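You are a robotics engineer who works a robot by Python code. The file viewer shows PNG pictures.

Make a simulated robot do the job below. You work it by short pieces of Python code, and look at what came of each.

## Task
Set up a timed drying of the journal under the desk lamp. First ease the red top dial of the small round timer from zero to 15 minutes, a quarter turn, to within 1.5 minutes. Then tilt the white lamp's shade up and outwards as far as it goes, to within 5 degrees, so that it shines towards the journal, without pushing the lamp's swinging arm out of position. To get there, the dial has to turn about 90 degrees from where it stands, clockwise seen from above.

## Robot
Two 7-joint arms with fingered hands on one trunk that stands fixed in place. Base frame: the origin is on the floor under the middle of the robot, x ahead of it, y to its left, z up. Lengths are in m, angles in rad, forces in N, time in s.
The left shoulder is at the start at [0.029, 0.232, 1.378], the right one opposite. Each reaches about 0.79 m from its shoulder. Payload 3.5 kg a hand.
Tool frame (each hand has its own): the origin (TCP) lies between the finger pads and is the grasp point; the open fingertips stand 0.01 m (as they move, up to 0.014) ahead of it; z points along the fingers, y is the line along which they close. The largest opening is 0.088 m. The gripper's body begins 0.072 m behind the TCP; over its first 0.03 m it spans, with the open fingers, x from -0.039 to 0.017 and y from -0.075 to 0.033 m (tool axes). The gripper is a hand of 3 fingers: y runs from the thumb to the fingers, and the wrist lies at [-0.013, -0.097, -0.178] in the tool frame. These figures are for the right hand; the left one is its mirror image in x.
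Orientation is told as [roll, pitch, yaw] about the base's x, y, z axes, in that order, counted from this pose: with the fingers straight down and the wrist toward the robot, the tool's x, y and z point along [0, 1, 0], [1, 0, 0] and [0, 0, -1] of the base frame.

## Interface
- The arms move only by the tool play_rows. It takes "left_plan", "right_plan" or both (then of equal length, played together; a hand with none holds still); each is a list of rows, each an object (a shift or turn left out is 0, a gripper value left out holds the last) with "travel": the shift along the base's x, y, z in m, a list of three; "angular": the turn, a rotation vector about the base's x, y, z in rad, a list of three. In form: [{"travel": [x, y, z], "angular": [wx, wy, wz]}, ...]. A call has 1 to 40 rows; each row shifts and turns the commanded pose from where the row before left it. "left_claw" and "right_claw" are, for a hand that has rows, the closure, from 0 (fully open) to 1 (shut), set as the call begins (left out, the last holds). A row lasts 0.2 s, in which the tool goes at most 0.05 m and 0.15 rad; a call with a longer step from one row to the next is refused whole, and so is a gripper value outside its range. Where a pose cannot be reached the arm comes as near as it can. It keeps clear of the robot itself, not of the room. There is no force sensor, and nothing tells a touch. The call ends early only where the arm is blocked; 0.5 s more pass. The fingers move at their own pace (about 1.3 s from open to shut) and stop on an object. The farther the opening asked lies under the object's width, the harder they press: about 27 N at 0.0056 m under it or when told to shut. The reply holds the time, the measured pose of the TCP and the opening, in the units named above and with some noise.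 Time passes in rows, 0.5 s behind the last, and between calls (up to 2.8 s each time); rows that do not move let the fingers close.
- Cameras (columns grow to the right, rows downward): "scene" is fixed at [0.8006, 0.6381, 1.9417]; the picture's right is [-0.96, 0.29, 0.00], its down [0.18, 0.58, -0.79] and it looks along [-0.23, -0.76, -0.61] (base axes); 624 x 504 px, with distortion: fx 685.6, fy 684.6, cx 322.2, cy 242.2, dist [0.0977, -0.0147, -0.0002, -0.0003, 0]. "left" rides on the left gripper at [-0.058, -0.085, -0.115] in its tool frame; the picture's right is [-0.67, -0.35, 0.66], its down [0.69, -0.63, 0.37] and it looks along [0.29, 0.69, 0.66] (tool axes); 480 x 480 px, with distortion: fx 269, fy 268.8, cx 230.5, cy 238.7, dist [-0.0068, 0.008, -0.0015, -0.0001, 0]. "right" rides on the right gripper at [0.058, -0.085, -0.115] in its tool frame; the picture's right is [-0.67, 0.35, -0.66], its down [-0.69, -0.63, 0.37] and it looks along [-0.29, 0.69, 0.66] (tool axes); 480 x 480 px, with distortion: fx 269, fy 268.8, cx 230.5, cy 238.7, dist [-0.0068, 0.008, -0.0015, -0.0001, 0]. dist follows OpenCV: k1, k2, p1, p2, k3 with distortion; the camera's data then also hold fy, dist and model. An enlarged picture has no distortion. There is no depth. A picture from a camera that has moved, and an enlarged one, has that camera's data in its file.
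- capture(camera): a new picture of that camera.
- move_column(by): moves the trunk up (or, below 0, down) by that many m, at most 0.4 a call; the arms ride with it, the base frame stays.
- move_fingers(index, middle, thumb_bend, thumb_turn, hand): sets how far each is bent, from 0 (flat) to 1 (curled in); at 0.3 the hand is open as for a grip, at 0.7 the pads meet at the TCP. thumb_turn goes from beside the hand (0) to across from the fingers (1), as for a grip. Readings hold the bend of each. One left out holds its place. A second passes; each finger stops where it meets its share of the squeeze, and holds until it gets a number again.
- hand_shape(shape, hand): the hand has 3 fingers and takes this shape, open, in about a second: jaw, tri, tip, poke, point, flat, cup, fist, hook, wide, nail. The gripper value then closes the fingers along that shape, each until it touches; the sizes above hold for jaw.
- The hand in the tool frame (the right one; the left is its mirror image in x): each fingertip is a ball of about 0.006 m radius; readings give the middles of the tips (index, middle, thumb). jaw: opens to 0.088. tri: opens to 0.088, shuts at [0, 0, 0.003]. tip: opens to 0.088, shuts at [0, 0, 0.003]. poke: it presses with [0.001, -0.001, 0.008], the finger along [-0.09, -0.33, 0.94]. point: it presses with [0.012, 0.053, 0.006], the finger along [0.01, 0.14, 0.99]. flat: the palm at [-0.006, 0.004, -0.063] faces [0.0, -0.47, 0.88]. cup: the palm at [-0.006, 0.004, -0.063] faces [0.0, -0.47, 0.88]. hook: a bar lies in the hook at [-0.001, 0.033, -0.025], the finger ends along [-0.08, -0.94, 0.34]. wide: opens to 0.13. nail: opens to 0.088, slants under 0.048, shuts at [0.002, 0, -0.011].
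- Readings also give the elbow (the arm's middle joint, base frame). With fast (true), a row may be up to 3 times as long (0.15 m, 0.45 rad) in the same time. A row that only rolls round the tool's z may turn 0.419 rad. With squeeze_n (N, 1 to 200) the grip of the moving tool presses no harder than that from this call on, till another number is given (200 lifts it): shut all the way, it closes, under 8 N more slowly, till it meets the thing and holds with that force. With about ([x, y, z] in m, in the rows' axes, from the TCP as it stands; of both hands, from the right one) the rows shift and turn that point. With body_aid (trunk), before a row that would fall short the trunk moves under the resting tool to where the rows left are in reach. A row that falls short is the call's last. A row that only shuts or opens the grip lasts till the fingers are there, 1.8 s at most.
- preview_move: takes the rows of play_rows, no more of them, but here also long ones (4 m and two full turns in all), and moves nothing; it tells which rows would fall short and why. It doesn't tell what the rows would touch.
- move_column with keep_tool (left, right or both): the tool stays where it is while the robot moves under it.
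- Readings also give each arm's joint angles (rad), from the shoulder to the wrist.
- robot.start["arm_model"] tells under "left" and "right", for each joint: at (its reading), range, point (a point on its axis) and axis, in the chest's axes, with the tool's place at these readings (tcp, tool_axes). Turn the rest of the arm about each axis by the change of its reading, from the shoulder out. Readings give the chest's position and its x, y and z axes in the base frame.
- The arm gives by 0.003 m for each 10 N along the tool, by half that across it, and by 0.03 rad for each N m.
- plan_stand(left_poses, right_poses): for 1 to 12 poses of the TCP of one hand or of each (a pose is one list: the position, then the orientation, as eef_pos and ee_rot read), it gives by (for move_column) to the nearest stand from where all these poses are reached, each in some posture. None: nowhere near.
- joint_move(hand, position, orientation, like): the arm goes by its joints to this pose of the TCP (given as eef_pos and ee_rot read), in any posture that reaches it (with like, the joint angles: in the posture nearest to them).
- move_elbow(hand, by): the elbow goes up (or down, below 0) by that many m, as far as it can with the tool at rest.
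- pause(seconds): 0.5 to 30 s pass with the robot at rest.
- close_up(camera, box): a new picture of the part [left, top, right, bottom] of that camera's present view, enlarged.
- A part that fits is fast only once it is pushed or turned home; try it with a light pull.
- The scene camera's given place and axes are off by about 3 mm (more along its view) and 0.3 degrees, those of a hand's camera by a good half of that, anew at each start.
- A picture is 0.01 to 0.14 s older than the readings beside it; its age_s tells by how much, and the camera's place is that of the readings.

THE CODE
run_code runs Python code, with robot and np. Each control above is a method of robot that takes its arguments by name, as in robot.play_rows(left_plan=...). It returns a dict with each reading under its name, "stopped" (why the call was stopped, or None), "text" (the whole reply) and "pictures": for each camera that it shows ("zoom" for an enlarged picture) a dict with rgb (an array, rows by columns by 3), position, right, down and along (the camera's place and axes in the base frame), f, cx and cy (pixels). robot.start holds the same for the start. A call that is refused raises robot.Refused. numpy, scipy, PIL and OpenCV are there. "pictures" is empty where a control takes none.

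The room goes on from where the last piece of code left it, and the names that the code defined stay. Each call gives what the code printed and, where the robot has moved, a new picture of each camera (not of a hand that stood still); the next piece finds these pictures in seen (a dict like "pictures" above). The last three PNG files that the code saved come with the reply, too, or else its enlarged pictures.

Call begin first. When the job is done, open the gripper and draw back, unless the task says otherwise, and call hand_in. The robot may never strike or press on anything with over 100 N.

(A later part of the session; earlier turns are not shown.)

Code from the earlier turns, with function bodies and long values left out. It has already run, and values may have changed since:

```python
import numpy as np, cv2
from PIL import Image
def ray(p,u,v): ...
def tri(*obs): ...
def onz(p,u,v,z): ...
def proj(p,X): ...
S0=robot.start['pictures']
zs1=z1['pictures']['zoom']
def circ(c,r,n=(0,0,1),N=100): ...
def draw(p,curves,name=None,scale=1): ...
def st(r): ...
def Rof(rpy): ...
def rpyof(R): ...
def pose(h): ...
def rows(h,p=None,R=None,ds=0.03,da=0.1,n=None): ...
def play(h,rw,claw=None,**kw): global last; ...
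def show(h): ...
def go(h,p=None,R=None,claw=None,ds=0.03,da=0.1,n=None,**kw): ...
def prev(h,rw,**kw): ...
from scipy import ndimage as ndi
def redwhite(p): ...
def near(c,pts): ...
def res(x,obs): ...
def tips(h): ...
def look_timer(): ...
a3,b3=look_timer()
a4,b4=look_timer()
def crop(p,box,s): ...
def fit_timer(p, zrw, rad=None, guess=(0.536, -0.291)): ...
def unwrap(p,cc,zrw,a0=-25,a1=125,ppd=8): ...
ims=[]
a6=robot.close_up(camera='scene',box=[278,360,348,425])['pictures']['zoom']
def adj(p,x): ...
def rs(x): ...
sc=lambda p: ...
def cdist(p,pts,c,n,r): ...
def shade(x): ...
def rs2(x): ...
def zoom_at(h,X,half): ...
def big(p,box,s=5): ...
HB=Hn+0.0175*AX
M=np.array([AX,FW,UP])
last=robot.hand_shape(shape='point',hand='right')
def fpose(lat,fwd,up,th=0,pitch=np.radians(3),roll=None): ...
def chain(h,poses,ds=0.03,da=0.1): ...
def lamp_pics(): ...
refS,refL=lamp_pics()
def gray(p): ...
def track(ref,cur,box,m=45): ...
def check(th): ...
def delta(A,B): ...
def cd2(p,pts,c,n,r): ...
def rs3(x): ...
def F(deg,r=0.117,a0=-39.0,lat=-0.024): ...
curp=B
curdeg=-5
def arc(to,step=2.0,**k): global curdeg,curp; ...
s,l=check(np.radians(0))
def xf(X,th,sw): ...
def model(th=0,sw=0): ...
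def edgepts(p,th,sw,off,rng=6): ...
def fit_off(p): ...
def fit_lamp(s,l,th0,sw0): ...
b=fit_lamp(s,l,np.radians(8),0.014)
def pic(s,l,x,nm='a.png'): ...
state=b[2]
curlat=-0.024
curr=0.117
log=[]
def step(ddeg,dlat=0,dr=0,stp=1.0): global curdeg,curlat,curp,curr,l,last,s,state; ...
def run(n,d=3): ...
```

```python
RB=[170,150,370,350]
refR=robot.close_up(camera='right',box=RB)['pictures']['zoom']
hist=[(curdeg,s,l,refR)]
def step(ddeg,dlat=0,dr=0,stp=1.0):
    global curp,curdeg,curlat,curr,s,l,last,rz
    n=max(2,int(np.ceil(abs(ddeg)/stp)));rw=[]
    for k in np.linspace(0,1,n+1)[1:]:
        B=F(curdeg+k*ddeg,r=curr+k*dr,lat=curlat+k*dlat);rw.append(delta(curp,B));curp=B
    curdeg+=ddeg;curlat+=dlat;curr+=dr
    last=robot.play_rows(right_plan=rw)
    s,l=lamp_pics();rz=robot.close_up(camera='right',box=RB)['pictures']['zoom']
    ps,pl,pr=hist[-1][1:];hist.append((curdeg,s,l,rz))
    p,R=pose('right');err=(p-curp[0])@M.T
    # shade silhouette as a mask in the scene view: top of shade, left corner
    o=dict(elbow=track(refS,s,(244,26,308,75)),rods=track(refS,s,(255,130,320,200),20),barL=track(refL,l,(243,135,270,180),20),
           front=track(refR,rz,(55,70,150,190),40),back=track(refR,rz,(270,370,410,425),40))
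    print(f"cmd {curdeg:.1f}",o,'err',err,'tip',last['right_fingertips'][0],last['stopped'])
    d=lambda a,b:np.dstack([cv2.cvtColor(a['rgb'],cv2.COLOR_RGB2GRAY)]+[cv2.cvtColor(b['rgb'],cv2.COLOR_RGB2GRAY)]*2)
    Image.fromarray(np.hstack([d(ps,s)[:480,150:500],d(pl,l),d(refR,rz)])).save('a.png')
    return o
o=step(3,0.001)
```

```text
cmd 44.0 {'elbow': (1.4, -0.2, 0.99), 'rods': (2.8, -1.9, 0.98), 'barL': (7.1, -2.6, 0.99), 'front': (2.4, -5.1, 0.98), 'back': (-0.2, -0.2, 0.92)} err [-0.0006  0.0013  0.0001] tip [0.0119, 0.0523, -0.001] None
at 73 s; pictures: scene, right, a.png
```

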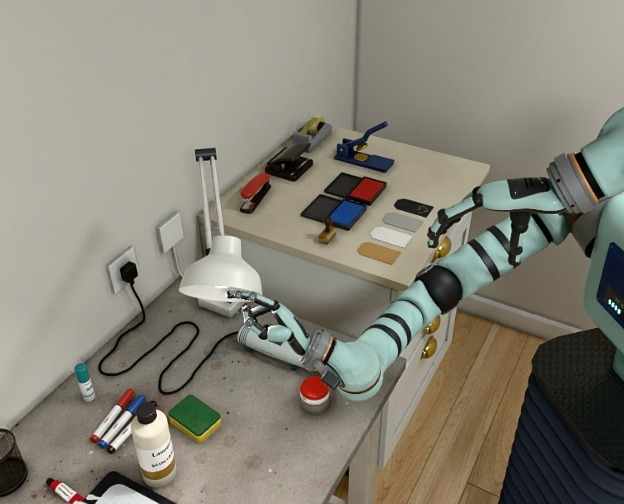

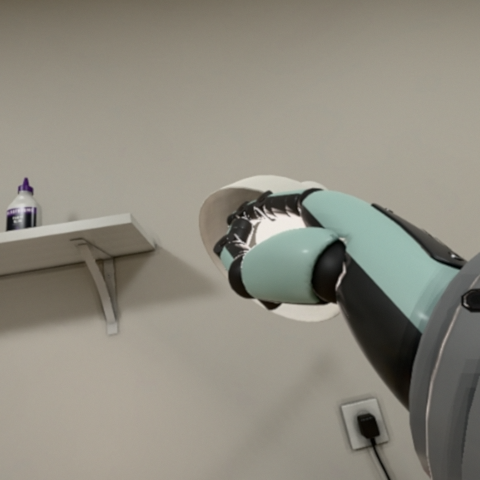

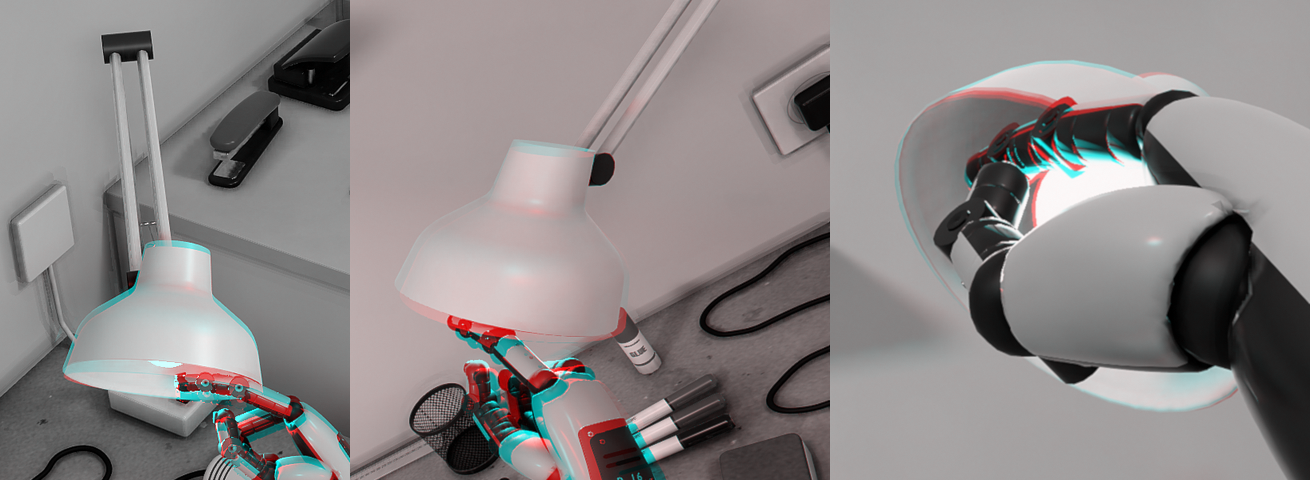

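```python
def run(n,d=3):
    for i in range(n):
        o=step(d)
        if o['front'][1]>8 or abs(o['front'][0])>12 or o['front'][2]<0.8 or abs(o['elbow'][0])>3 or abs(o['elbow'][1])>1.2 or abs(o['barL'][1]+2.5)>3.5 or last['stopped']:
            print('halt');break
run(5)
```

```text
cmd 47.0 {'elbow': (1.0, -0.1, 1.0), 'rods': (2.0, -1.7, 0.99), 'barL': (6.0, -2.8, 0.99), 'front': (-0.0, 0.6, 0.99), 'back': (-0.3, -0.3, 0.85)} err [-0.002   0.0027  0.0009] tip [0.0113, 0.0517, -0.0003] None
cmd 50.0 {'elbow': (1.3, -0.1, 1.0), 'rods': (2.7, -1.7, 0.98), 'barL': (6.3, -2.2, 0.99), 'front': (1.9, -3.8, 0.98), 'back': (-0.4, -0.4, 0.9)} err [-0.0008  0.0028 -0.0007] tip [0.0115, 0.0527, 0.0001] None
cmd 53.0 {'elbow': (1.4, -0.2, 0.99), 'rods': (2.9, -2.2, 0.98), 'barL': (6.9, -2.3, 0.99), 'front': (1.5, -1.0, 0.97), 'back': (-0.4, -0.3, 0.85)} err [-0.0012  0.0021  0.0014] tip [0.0104, 0.052, -0.0006] None
cmd 56.0 {'elbow': (1.2, -0.1, 1.0), 'rods': (2.6, -1.3, 0.97), 'barL': (7.0, -3.0, 0.99), 'front': (-0.8, 3.8, 0.95), 'back': (-0.1, -0.5, 0.89)} err [-0.0026  0.0033  0.0002] tip [0.0112, 0.0512, 0.0003] None
cmd 59.0 {'elbow': (1.9, -0.2, 1.0), 'rods': (4.0, -3.2, 0.97), 'barL': (10.4, -4.1, 0.99), 'front': (10.9, 12.9, 0.89), 'back': (1.5, -1.1, 0.83)} err [-0.0025  0.0064 -0.003 ] tip [0.0115, 0.0501, 0.0] None
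halt
at 78 s; pictures: scene, right, a.png
```

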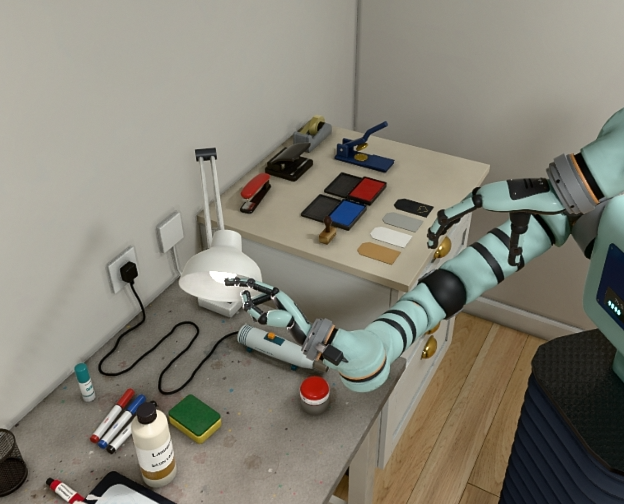

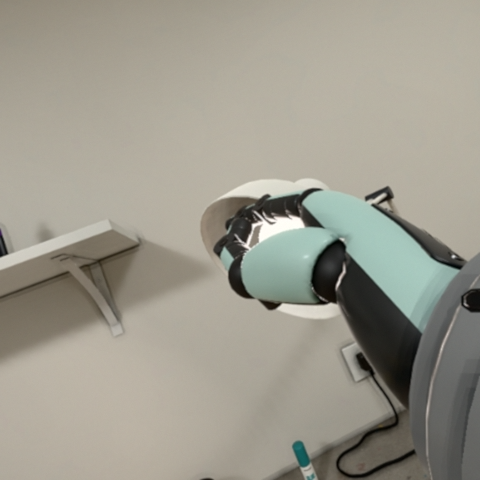

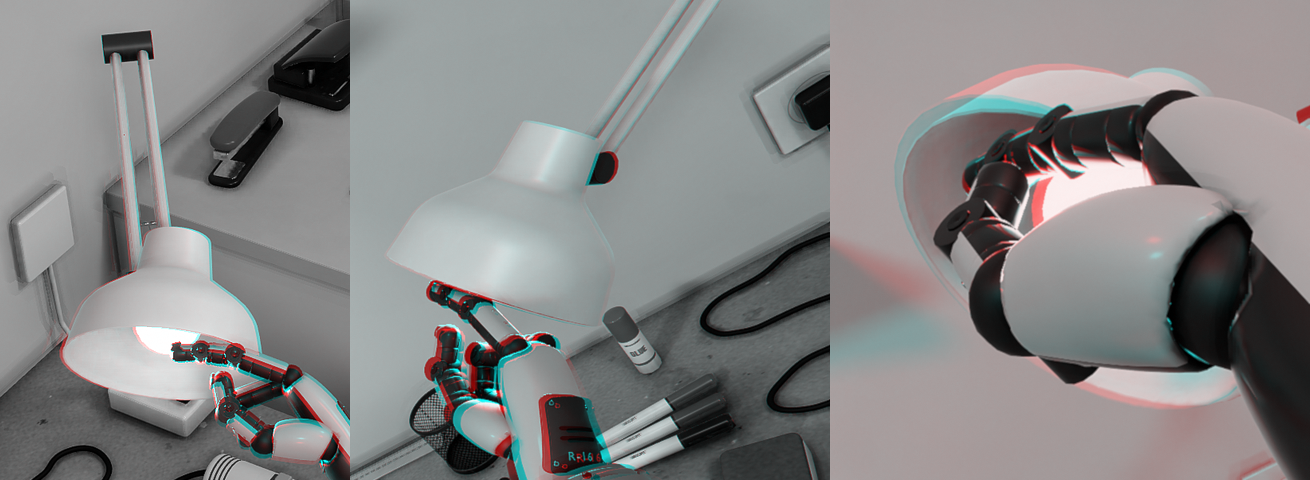

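```python
stopS,stopL=s,l
step(-2.5,0.005)
step(3.5,0.002,0.002)
d=lambda a,b:np.dstack([cv2.cvtColor(a['rgb'],cv2.COLOR_RGB2GRAY)]+[cv2.cvtColor(b['rgb'],cv2.COLOR_RGB2GRAY)]*2)
Image.fromarray(np.hstack([d(stopS,s)[:480,150:500],d(stopL,l)])).save('b.png')
print('shade top',track(stopS,s,(290,220,370,270),20),'front rim',track(stopS,s,(240,315,300,345),20),'left corner',track(stopL,l,(30,225,80,275),20))
```

```text
cmd 56.5 {'elbow': (1.6, -0.1, 0.99), 'rods': (3.1, -2.8, 0.97), 'barL': (7.9, -3.2, 0.99), 'front': (15.0, -0.3, 0.88), 'back': (1.3, -0.9, 0.86)} err [-0.0022  0.0036 -0.0006] tip [0.0137, 0.0561, -0.0011] None
cmd 60.0 {'elbow': (0.1, -0.0, 1.0), 'rods': (0.2, -0.7, 0.99), 'barL': (5.1, -4.5, 0.99), 'front': (7.8, 23.9, 0.87), 'back': (2.2, -1.1, 0.78)} err [-0.0008  0.0063 -0.0018] tip [0.0085, 0.0472, 0.002] None
shade top (-6.3, 1.1, 0.98) front rim (-7.8, 0.9, 1.0) left corner (-3.8, -1.4, 1.0)
at 80 s; pictures: scene, right, a.png, b.png
```

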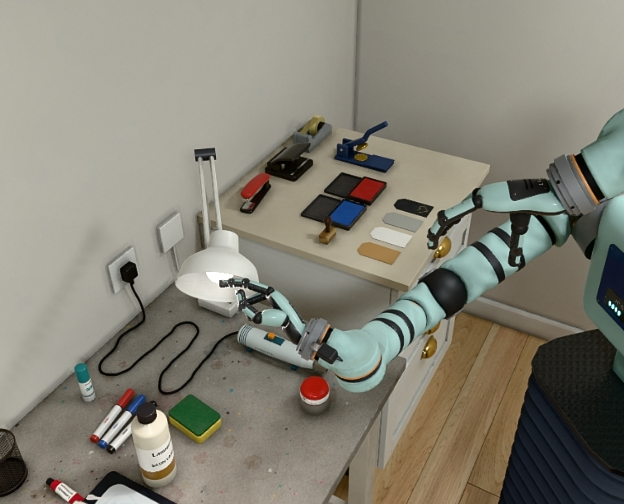

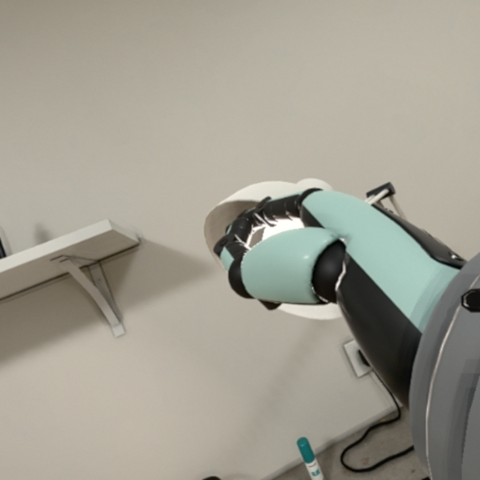

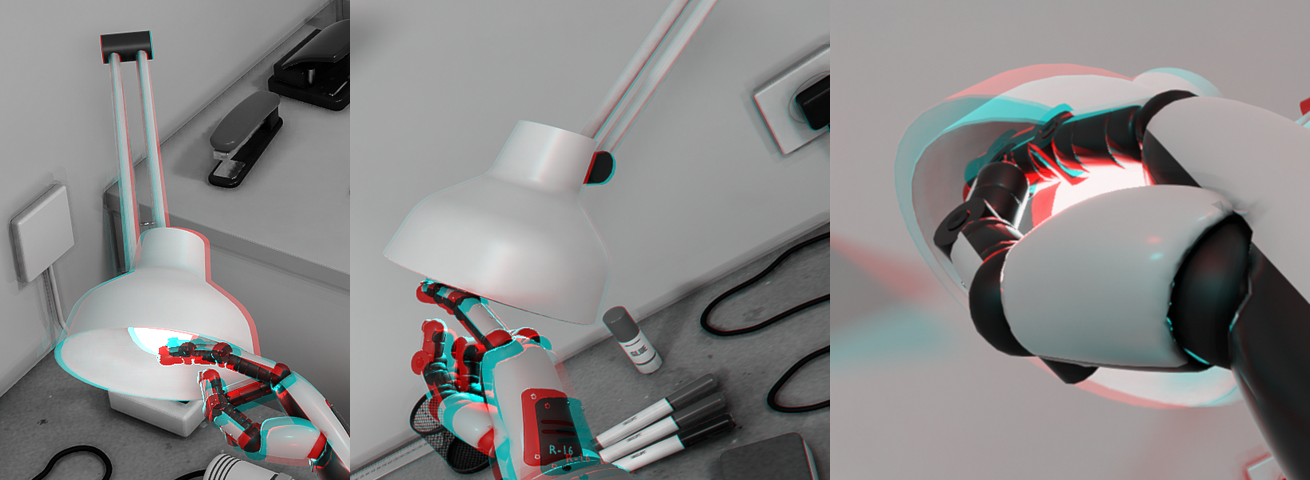

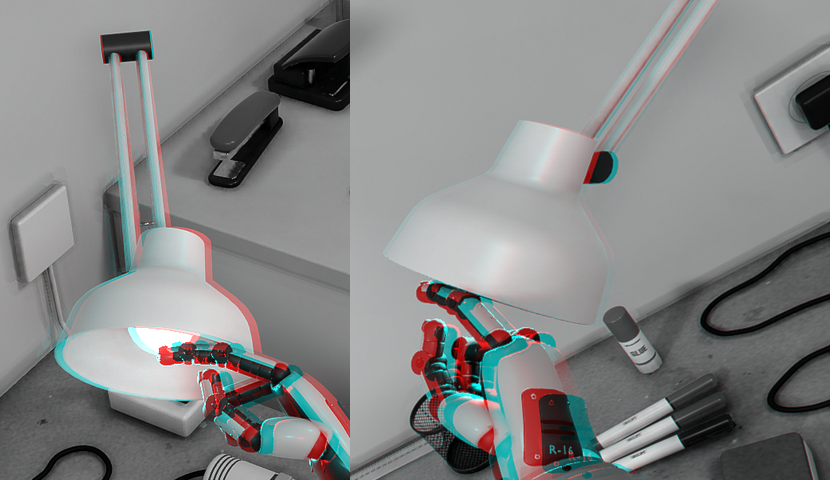

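```python
endS,endL=s,l
step(-18,0.0,0.0,stp=2.0)
print('shade top',track(endS,s,(290,220,365,270),20),'front rim',track(endS,s,(235,315,295,345),20))
B=F(curdeg,r=curr,lat=-0.12);dd=delta(curp,B);play('right',[{k:(np.array(v)/6).tolist() for k,v in dd.items()}]*6);curp=B
s,l=lamp_pics()
print('shade top',track(endS,s,(290,220,365,270),20),'front rim',track(endS,s,(235,315,295,345),20),'elbow',track(refS,s,(244,26,308,75)),'rods',track(refS,s,(255,100,320,200),20))
Image.fromarray(np.hstack([d(endS,s)[:480,150:500],d(refS,s)[:480,150:500],d(refL,l)])).save('a.png')
```

```text
cmd 42.0 {'elbow': (2.4, -0.2, 0.99), 'rods': (5.0, -4.3, 0.96), 'barL': (7.0, -1.1, 0.99), 'front': (1.9, -3.6, 0.58), 'back': (-0.5, -0.7, 0.64)} err [-0.0022 -0.001  -0.0002] tip [0.012, 0.0532, 0.0005] None
shade top (8.6, -1.1, 0.98) front rim (10.0, -1.2, 0.99)
t 84.3 stopped None right pos [0.6079, -0.1151, 1.1925] rot [1.516, -0.841, -1.609] w 0.0804 
   q [0.826, 0.265, -0.682, 1.625, -0.723, -1.663, 2.555] elbow [0.2668, -0.2682, 1.0336]
shade top (8.6, -1.1, 0.98) front rim (10.0, -1.2, 0.99) elbow (2.4, -0.2, 0.99) rods (4.8, -3.7, 0.95)
at 84 s; pictures: scene, right, left, a.png
```

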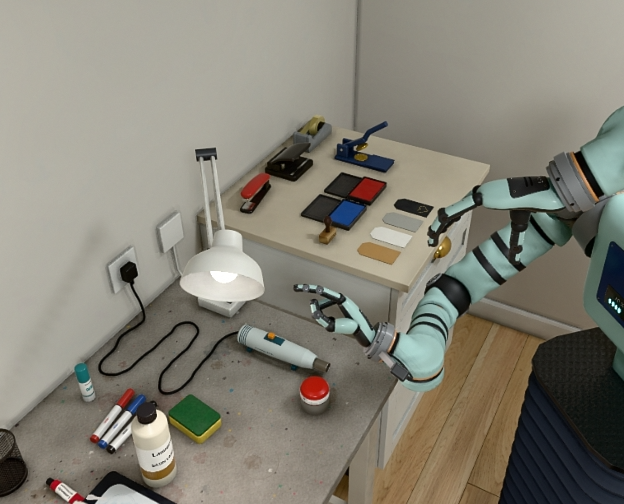

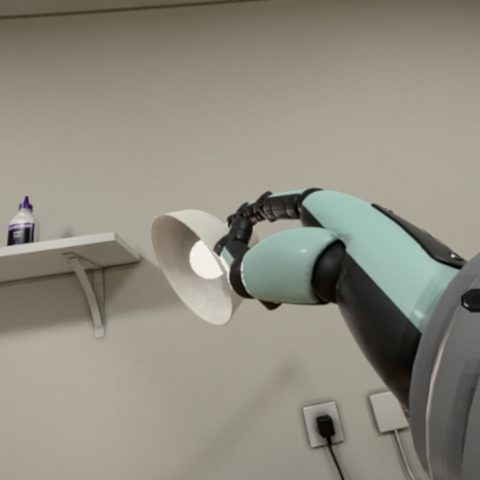

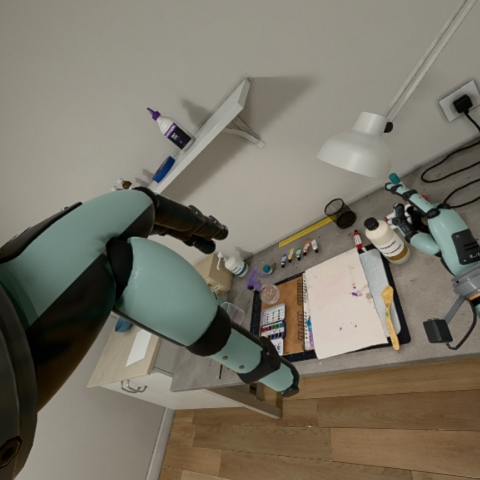

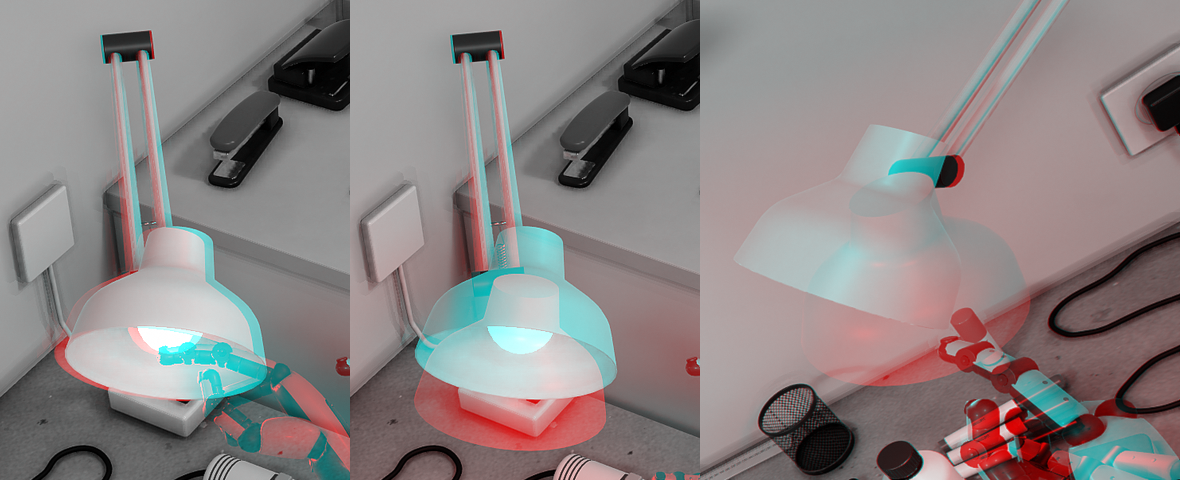

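```python
p,R=pose('right')
go('right',[0.50,-0.25,1.19],Rof([0.3,-1.2,-0.3]),ds=0.02,da=0.08)
last=robot.hand_shape(shape='jaw',hand='right');show('right')
last=robot.pause(seconds=4)
s2,l2=lamp_pics()
print('shade top',track(s,s2,(295,220,372,270),20),'front rim',track(s,s2,(245,315,305,345),20),'elbow',track(refS,s2,(244,26,308,75)))
a7=robot.close_up(camera='scene',box=[278,360,348,425])['pictures']['zoom']
cc,n=fit_timer(a7,0.799,0.0313);print(cc,n)
Image.fromarray(np.vstack([ims[0],unwrap(a6,cc,0.799),unwrap(a7,cc,0.799)])).save('a.png')
for th in (42,45,48):
    bb=fit_lamp(s2,l2,np.radians(th),0.012);print(bb[:2],np.degrees(bb[2]))
pic(s2,l2,bb[2],'b.png')
Image.fromarray(np.hstack([S0['scene']['rgb'],robot.capture(camera='scene')['pictures']['scene']['rgb']])).save('c.png')
```

```text
t 87.2 stopped None right pos [0.4999, -0.2498, 1.1895] rot [0.31, -1.197, -0.31] w 0.0804 
   q [0.499, 1.171, -0.574, 2.4, -0.185, -1.372, 2.021] elbow [0.1507, -0.4992, 1.1259]
t 88.1 stopped None right pos [0.5002, -0.2497, 1.1894] rot [0.31, -1.197, -0.308] w 0.0797 
   q [0.499, 1.171, -0.576, 2.4, -0.185, -1.372, 2.021] elbow [0.1507, -0.4992, 1.1259]
shade top (-0.0, -0.0, 1.0) front rim (0.0, -0.0, 1.0) elbow (2.4, -0.2, 0.99)
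[ 0.5327 -0.2949  0.0313] 179
(np.int64(88), 149) [43.9052  0.8809]
(np.int64(91), 143) [44.07    0.8604]
(np.int64(91), 143) [44.07    0.8604]
at 92 s; pictures: scene, right, a.png, b.png, c.png
```

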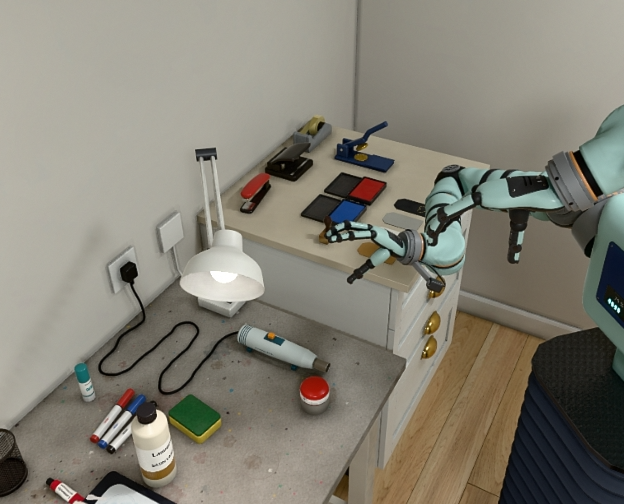

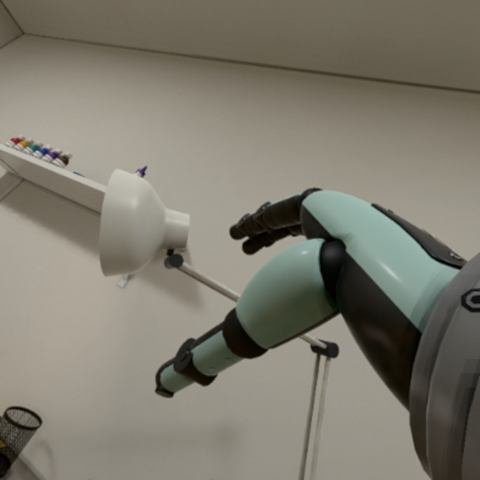

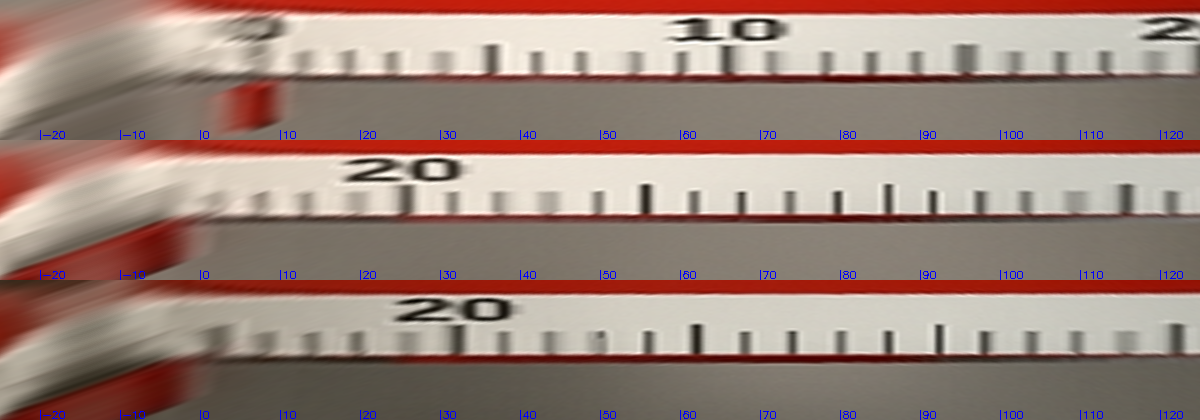

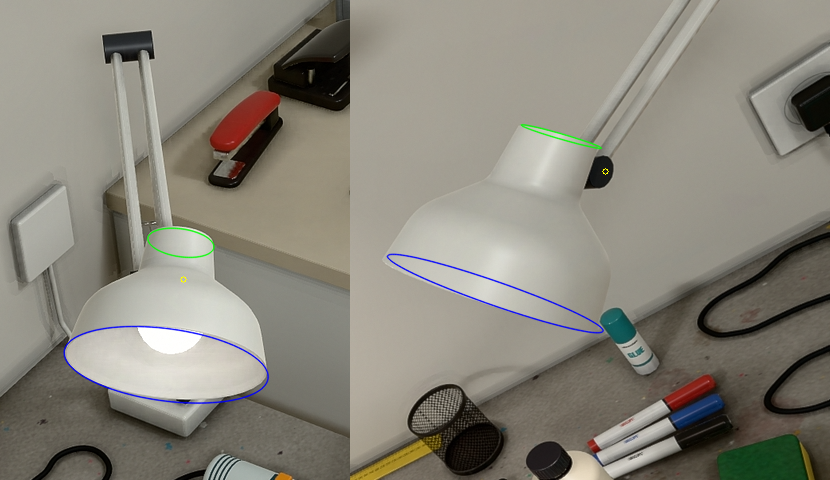

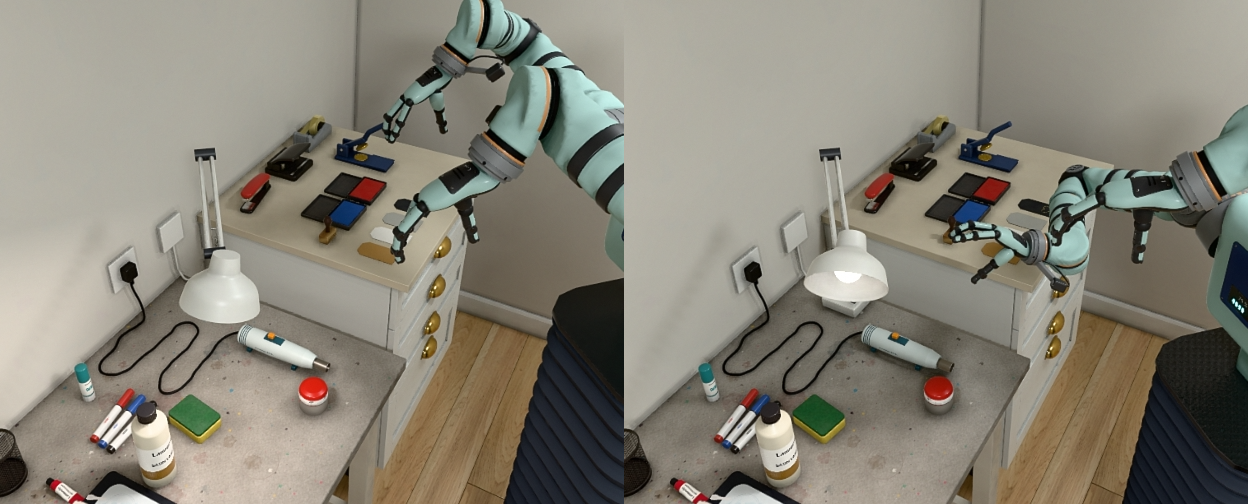

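```python
def redness(p):
    a=p['rgb'].astype(float);return (a[...,0]-a[...,1])/(a[...,0]+a[...,1]+1)
def mark_end(p,x0,x1,y0,y1):
    r=redness(p)[y0:y1,x0:x1];pr=np.clip(r-0.06,0,None).sum(1);top=np.median(pr[:6])
    k=np.where(pr>0.5*top)[0].max();y=y0+k+(pr[k]-0.5*top)/(pr[k]-pr[k+1])
    w=np.clip(r[k-3]-0.06,0,None);x=x0+(w*np.arange(len(w))).sum()/w.sum()
    return x,y
res_=[]
for p,box in ((zs1,(208,222,318,340)),(a3,(200,216,306,330)),(a4,(205,221,294,318)),(a6,(205,221,294,318)),(a7,(205,221,294,318))):
    cc_,n=fit_timer(p,0.799,0.0313);x,y=mark_end(p,*box)
    if not res_:
        zs_=np.linspace(0.76,0.79,601);q=proj(p,np.c_[np.full(601,cc_[0]+0.0315*np.cos(np.radians(5.9))),np.full(601,cc_[1]+0.0315*np.sin(np.radians(5.9))),zs_]);k=np.abs(q[:,1]-y).argmin();zb=zs_[k];print('zb',zb,q[k],x,y)
    th=np.radians(np.linspace(-30,30,1201));q=proj(p,np.c_[cc_[0]+0.0315*np.cos(th),cc_[1]+0.0315*np.sin(th),np.full(1201,zb)]);k=np.abs(q[:,1]-y).argmin()
    res_.append(np.degrees(th[k]));print(cc_,x,y,q[k],'mark azimuth',res_[-1])
def tick_phase(p):
    cc_,n=fit_timer(p,0.799,0.0313);u=unwrap(p,cc_,0.799)[56:70].mean((0,2));a=np.arange(len(u))/8-25;m=(a>=32)&(a<104)
    u=u-ndi.uniform_filter1d(u,48);return (np.angle((-u[m]*np.exp(2j*np.pi*a[m]/6)).sum())/(2*np.pi)*6)%6
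print([round(tick_phase(p),2) for p in (zs1,a6,a7)])
z=robot.close_up(camera='scene',box=[294,385,324,412]);Image.fromarray(z['pictures']['zoom']['rgb']).save('a.png')
```

```text
zb 0.7716000000000001 [215.1774 328.9979] 215.56556760592863 328.95462530467495
[ 0.5357 -0.294   0.0313] 215.56556760592863 328.95462530467495 [215.1477 328.9382] mark azimuth 5.850000000000002
[ 0.5346 -0.2953  0.0313] 208.6889546434287 317.2533630766119 [208.3091 317.2761] mark azimuth 2.0500000000000043
[ 0.5325 -0.295   0.0313] 212.9574668981444 305.82625831751903 [212.648  305.7905] mark azimuth -4.699999999999999
[ 0.5327 -0.2949  0.0313] 212.48759534932756 306.0787994245017 [212.2301 306.1   ] mark azimuth -4.849999999999998
[ 0.5327 -0.2949  0.0313] 212.3196823578757 306.1345110886448 [212.224  306.1334] mark azimuth -4.799999999999997
[np.float64(5.91), np.float64(1.62), np.float64(2.03)]
at 92 s; pictures: a.png
```

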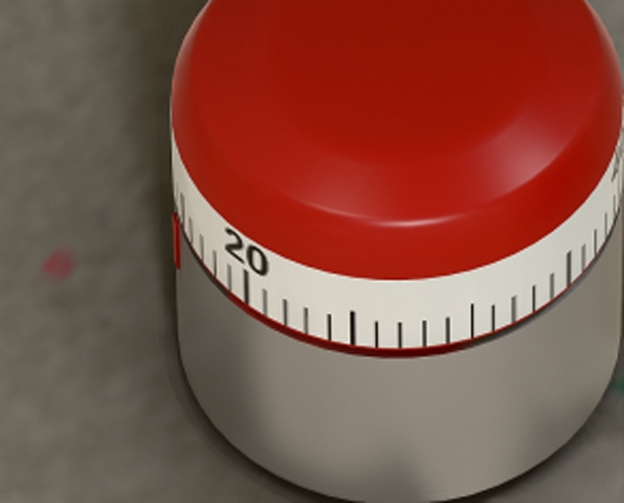

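Request:
hand_in()

```text
Handed in.
```

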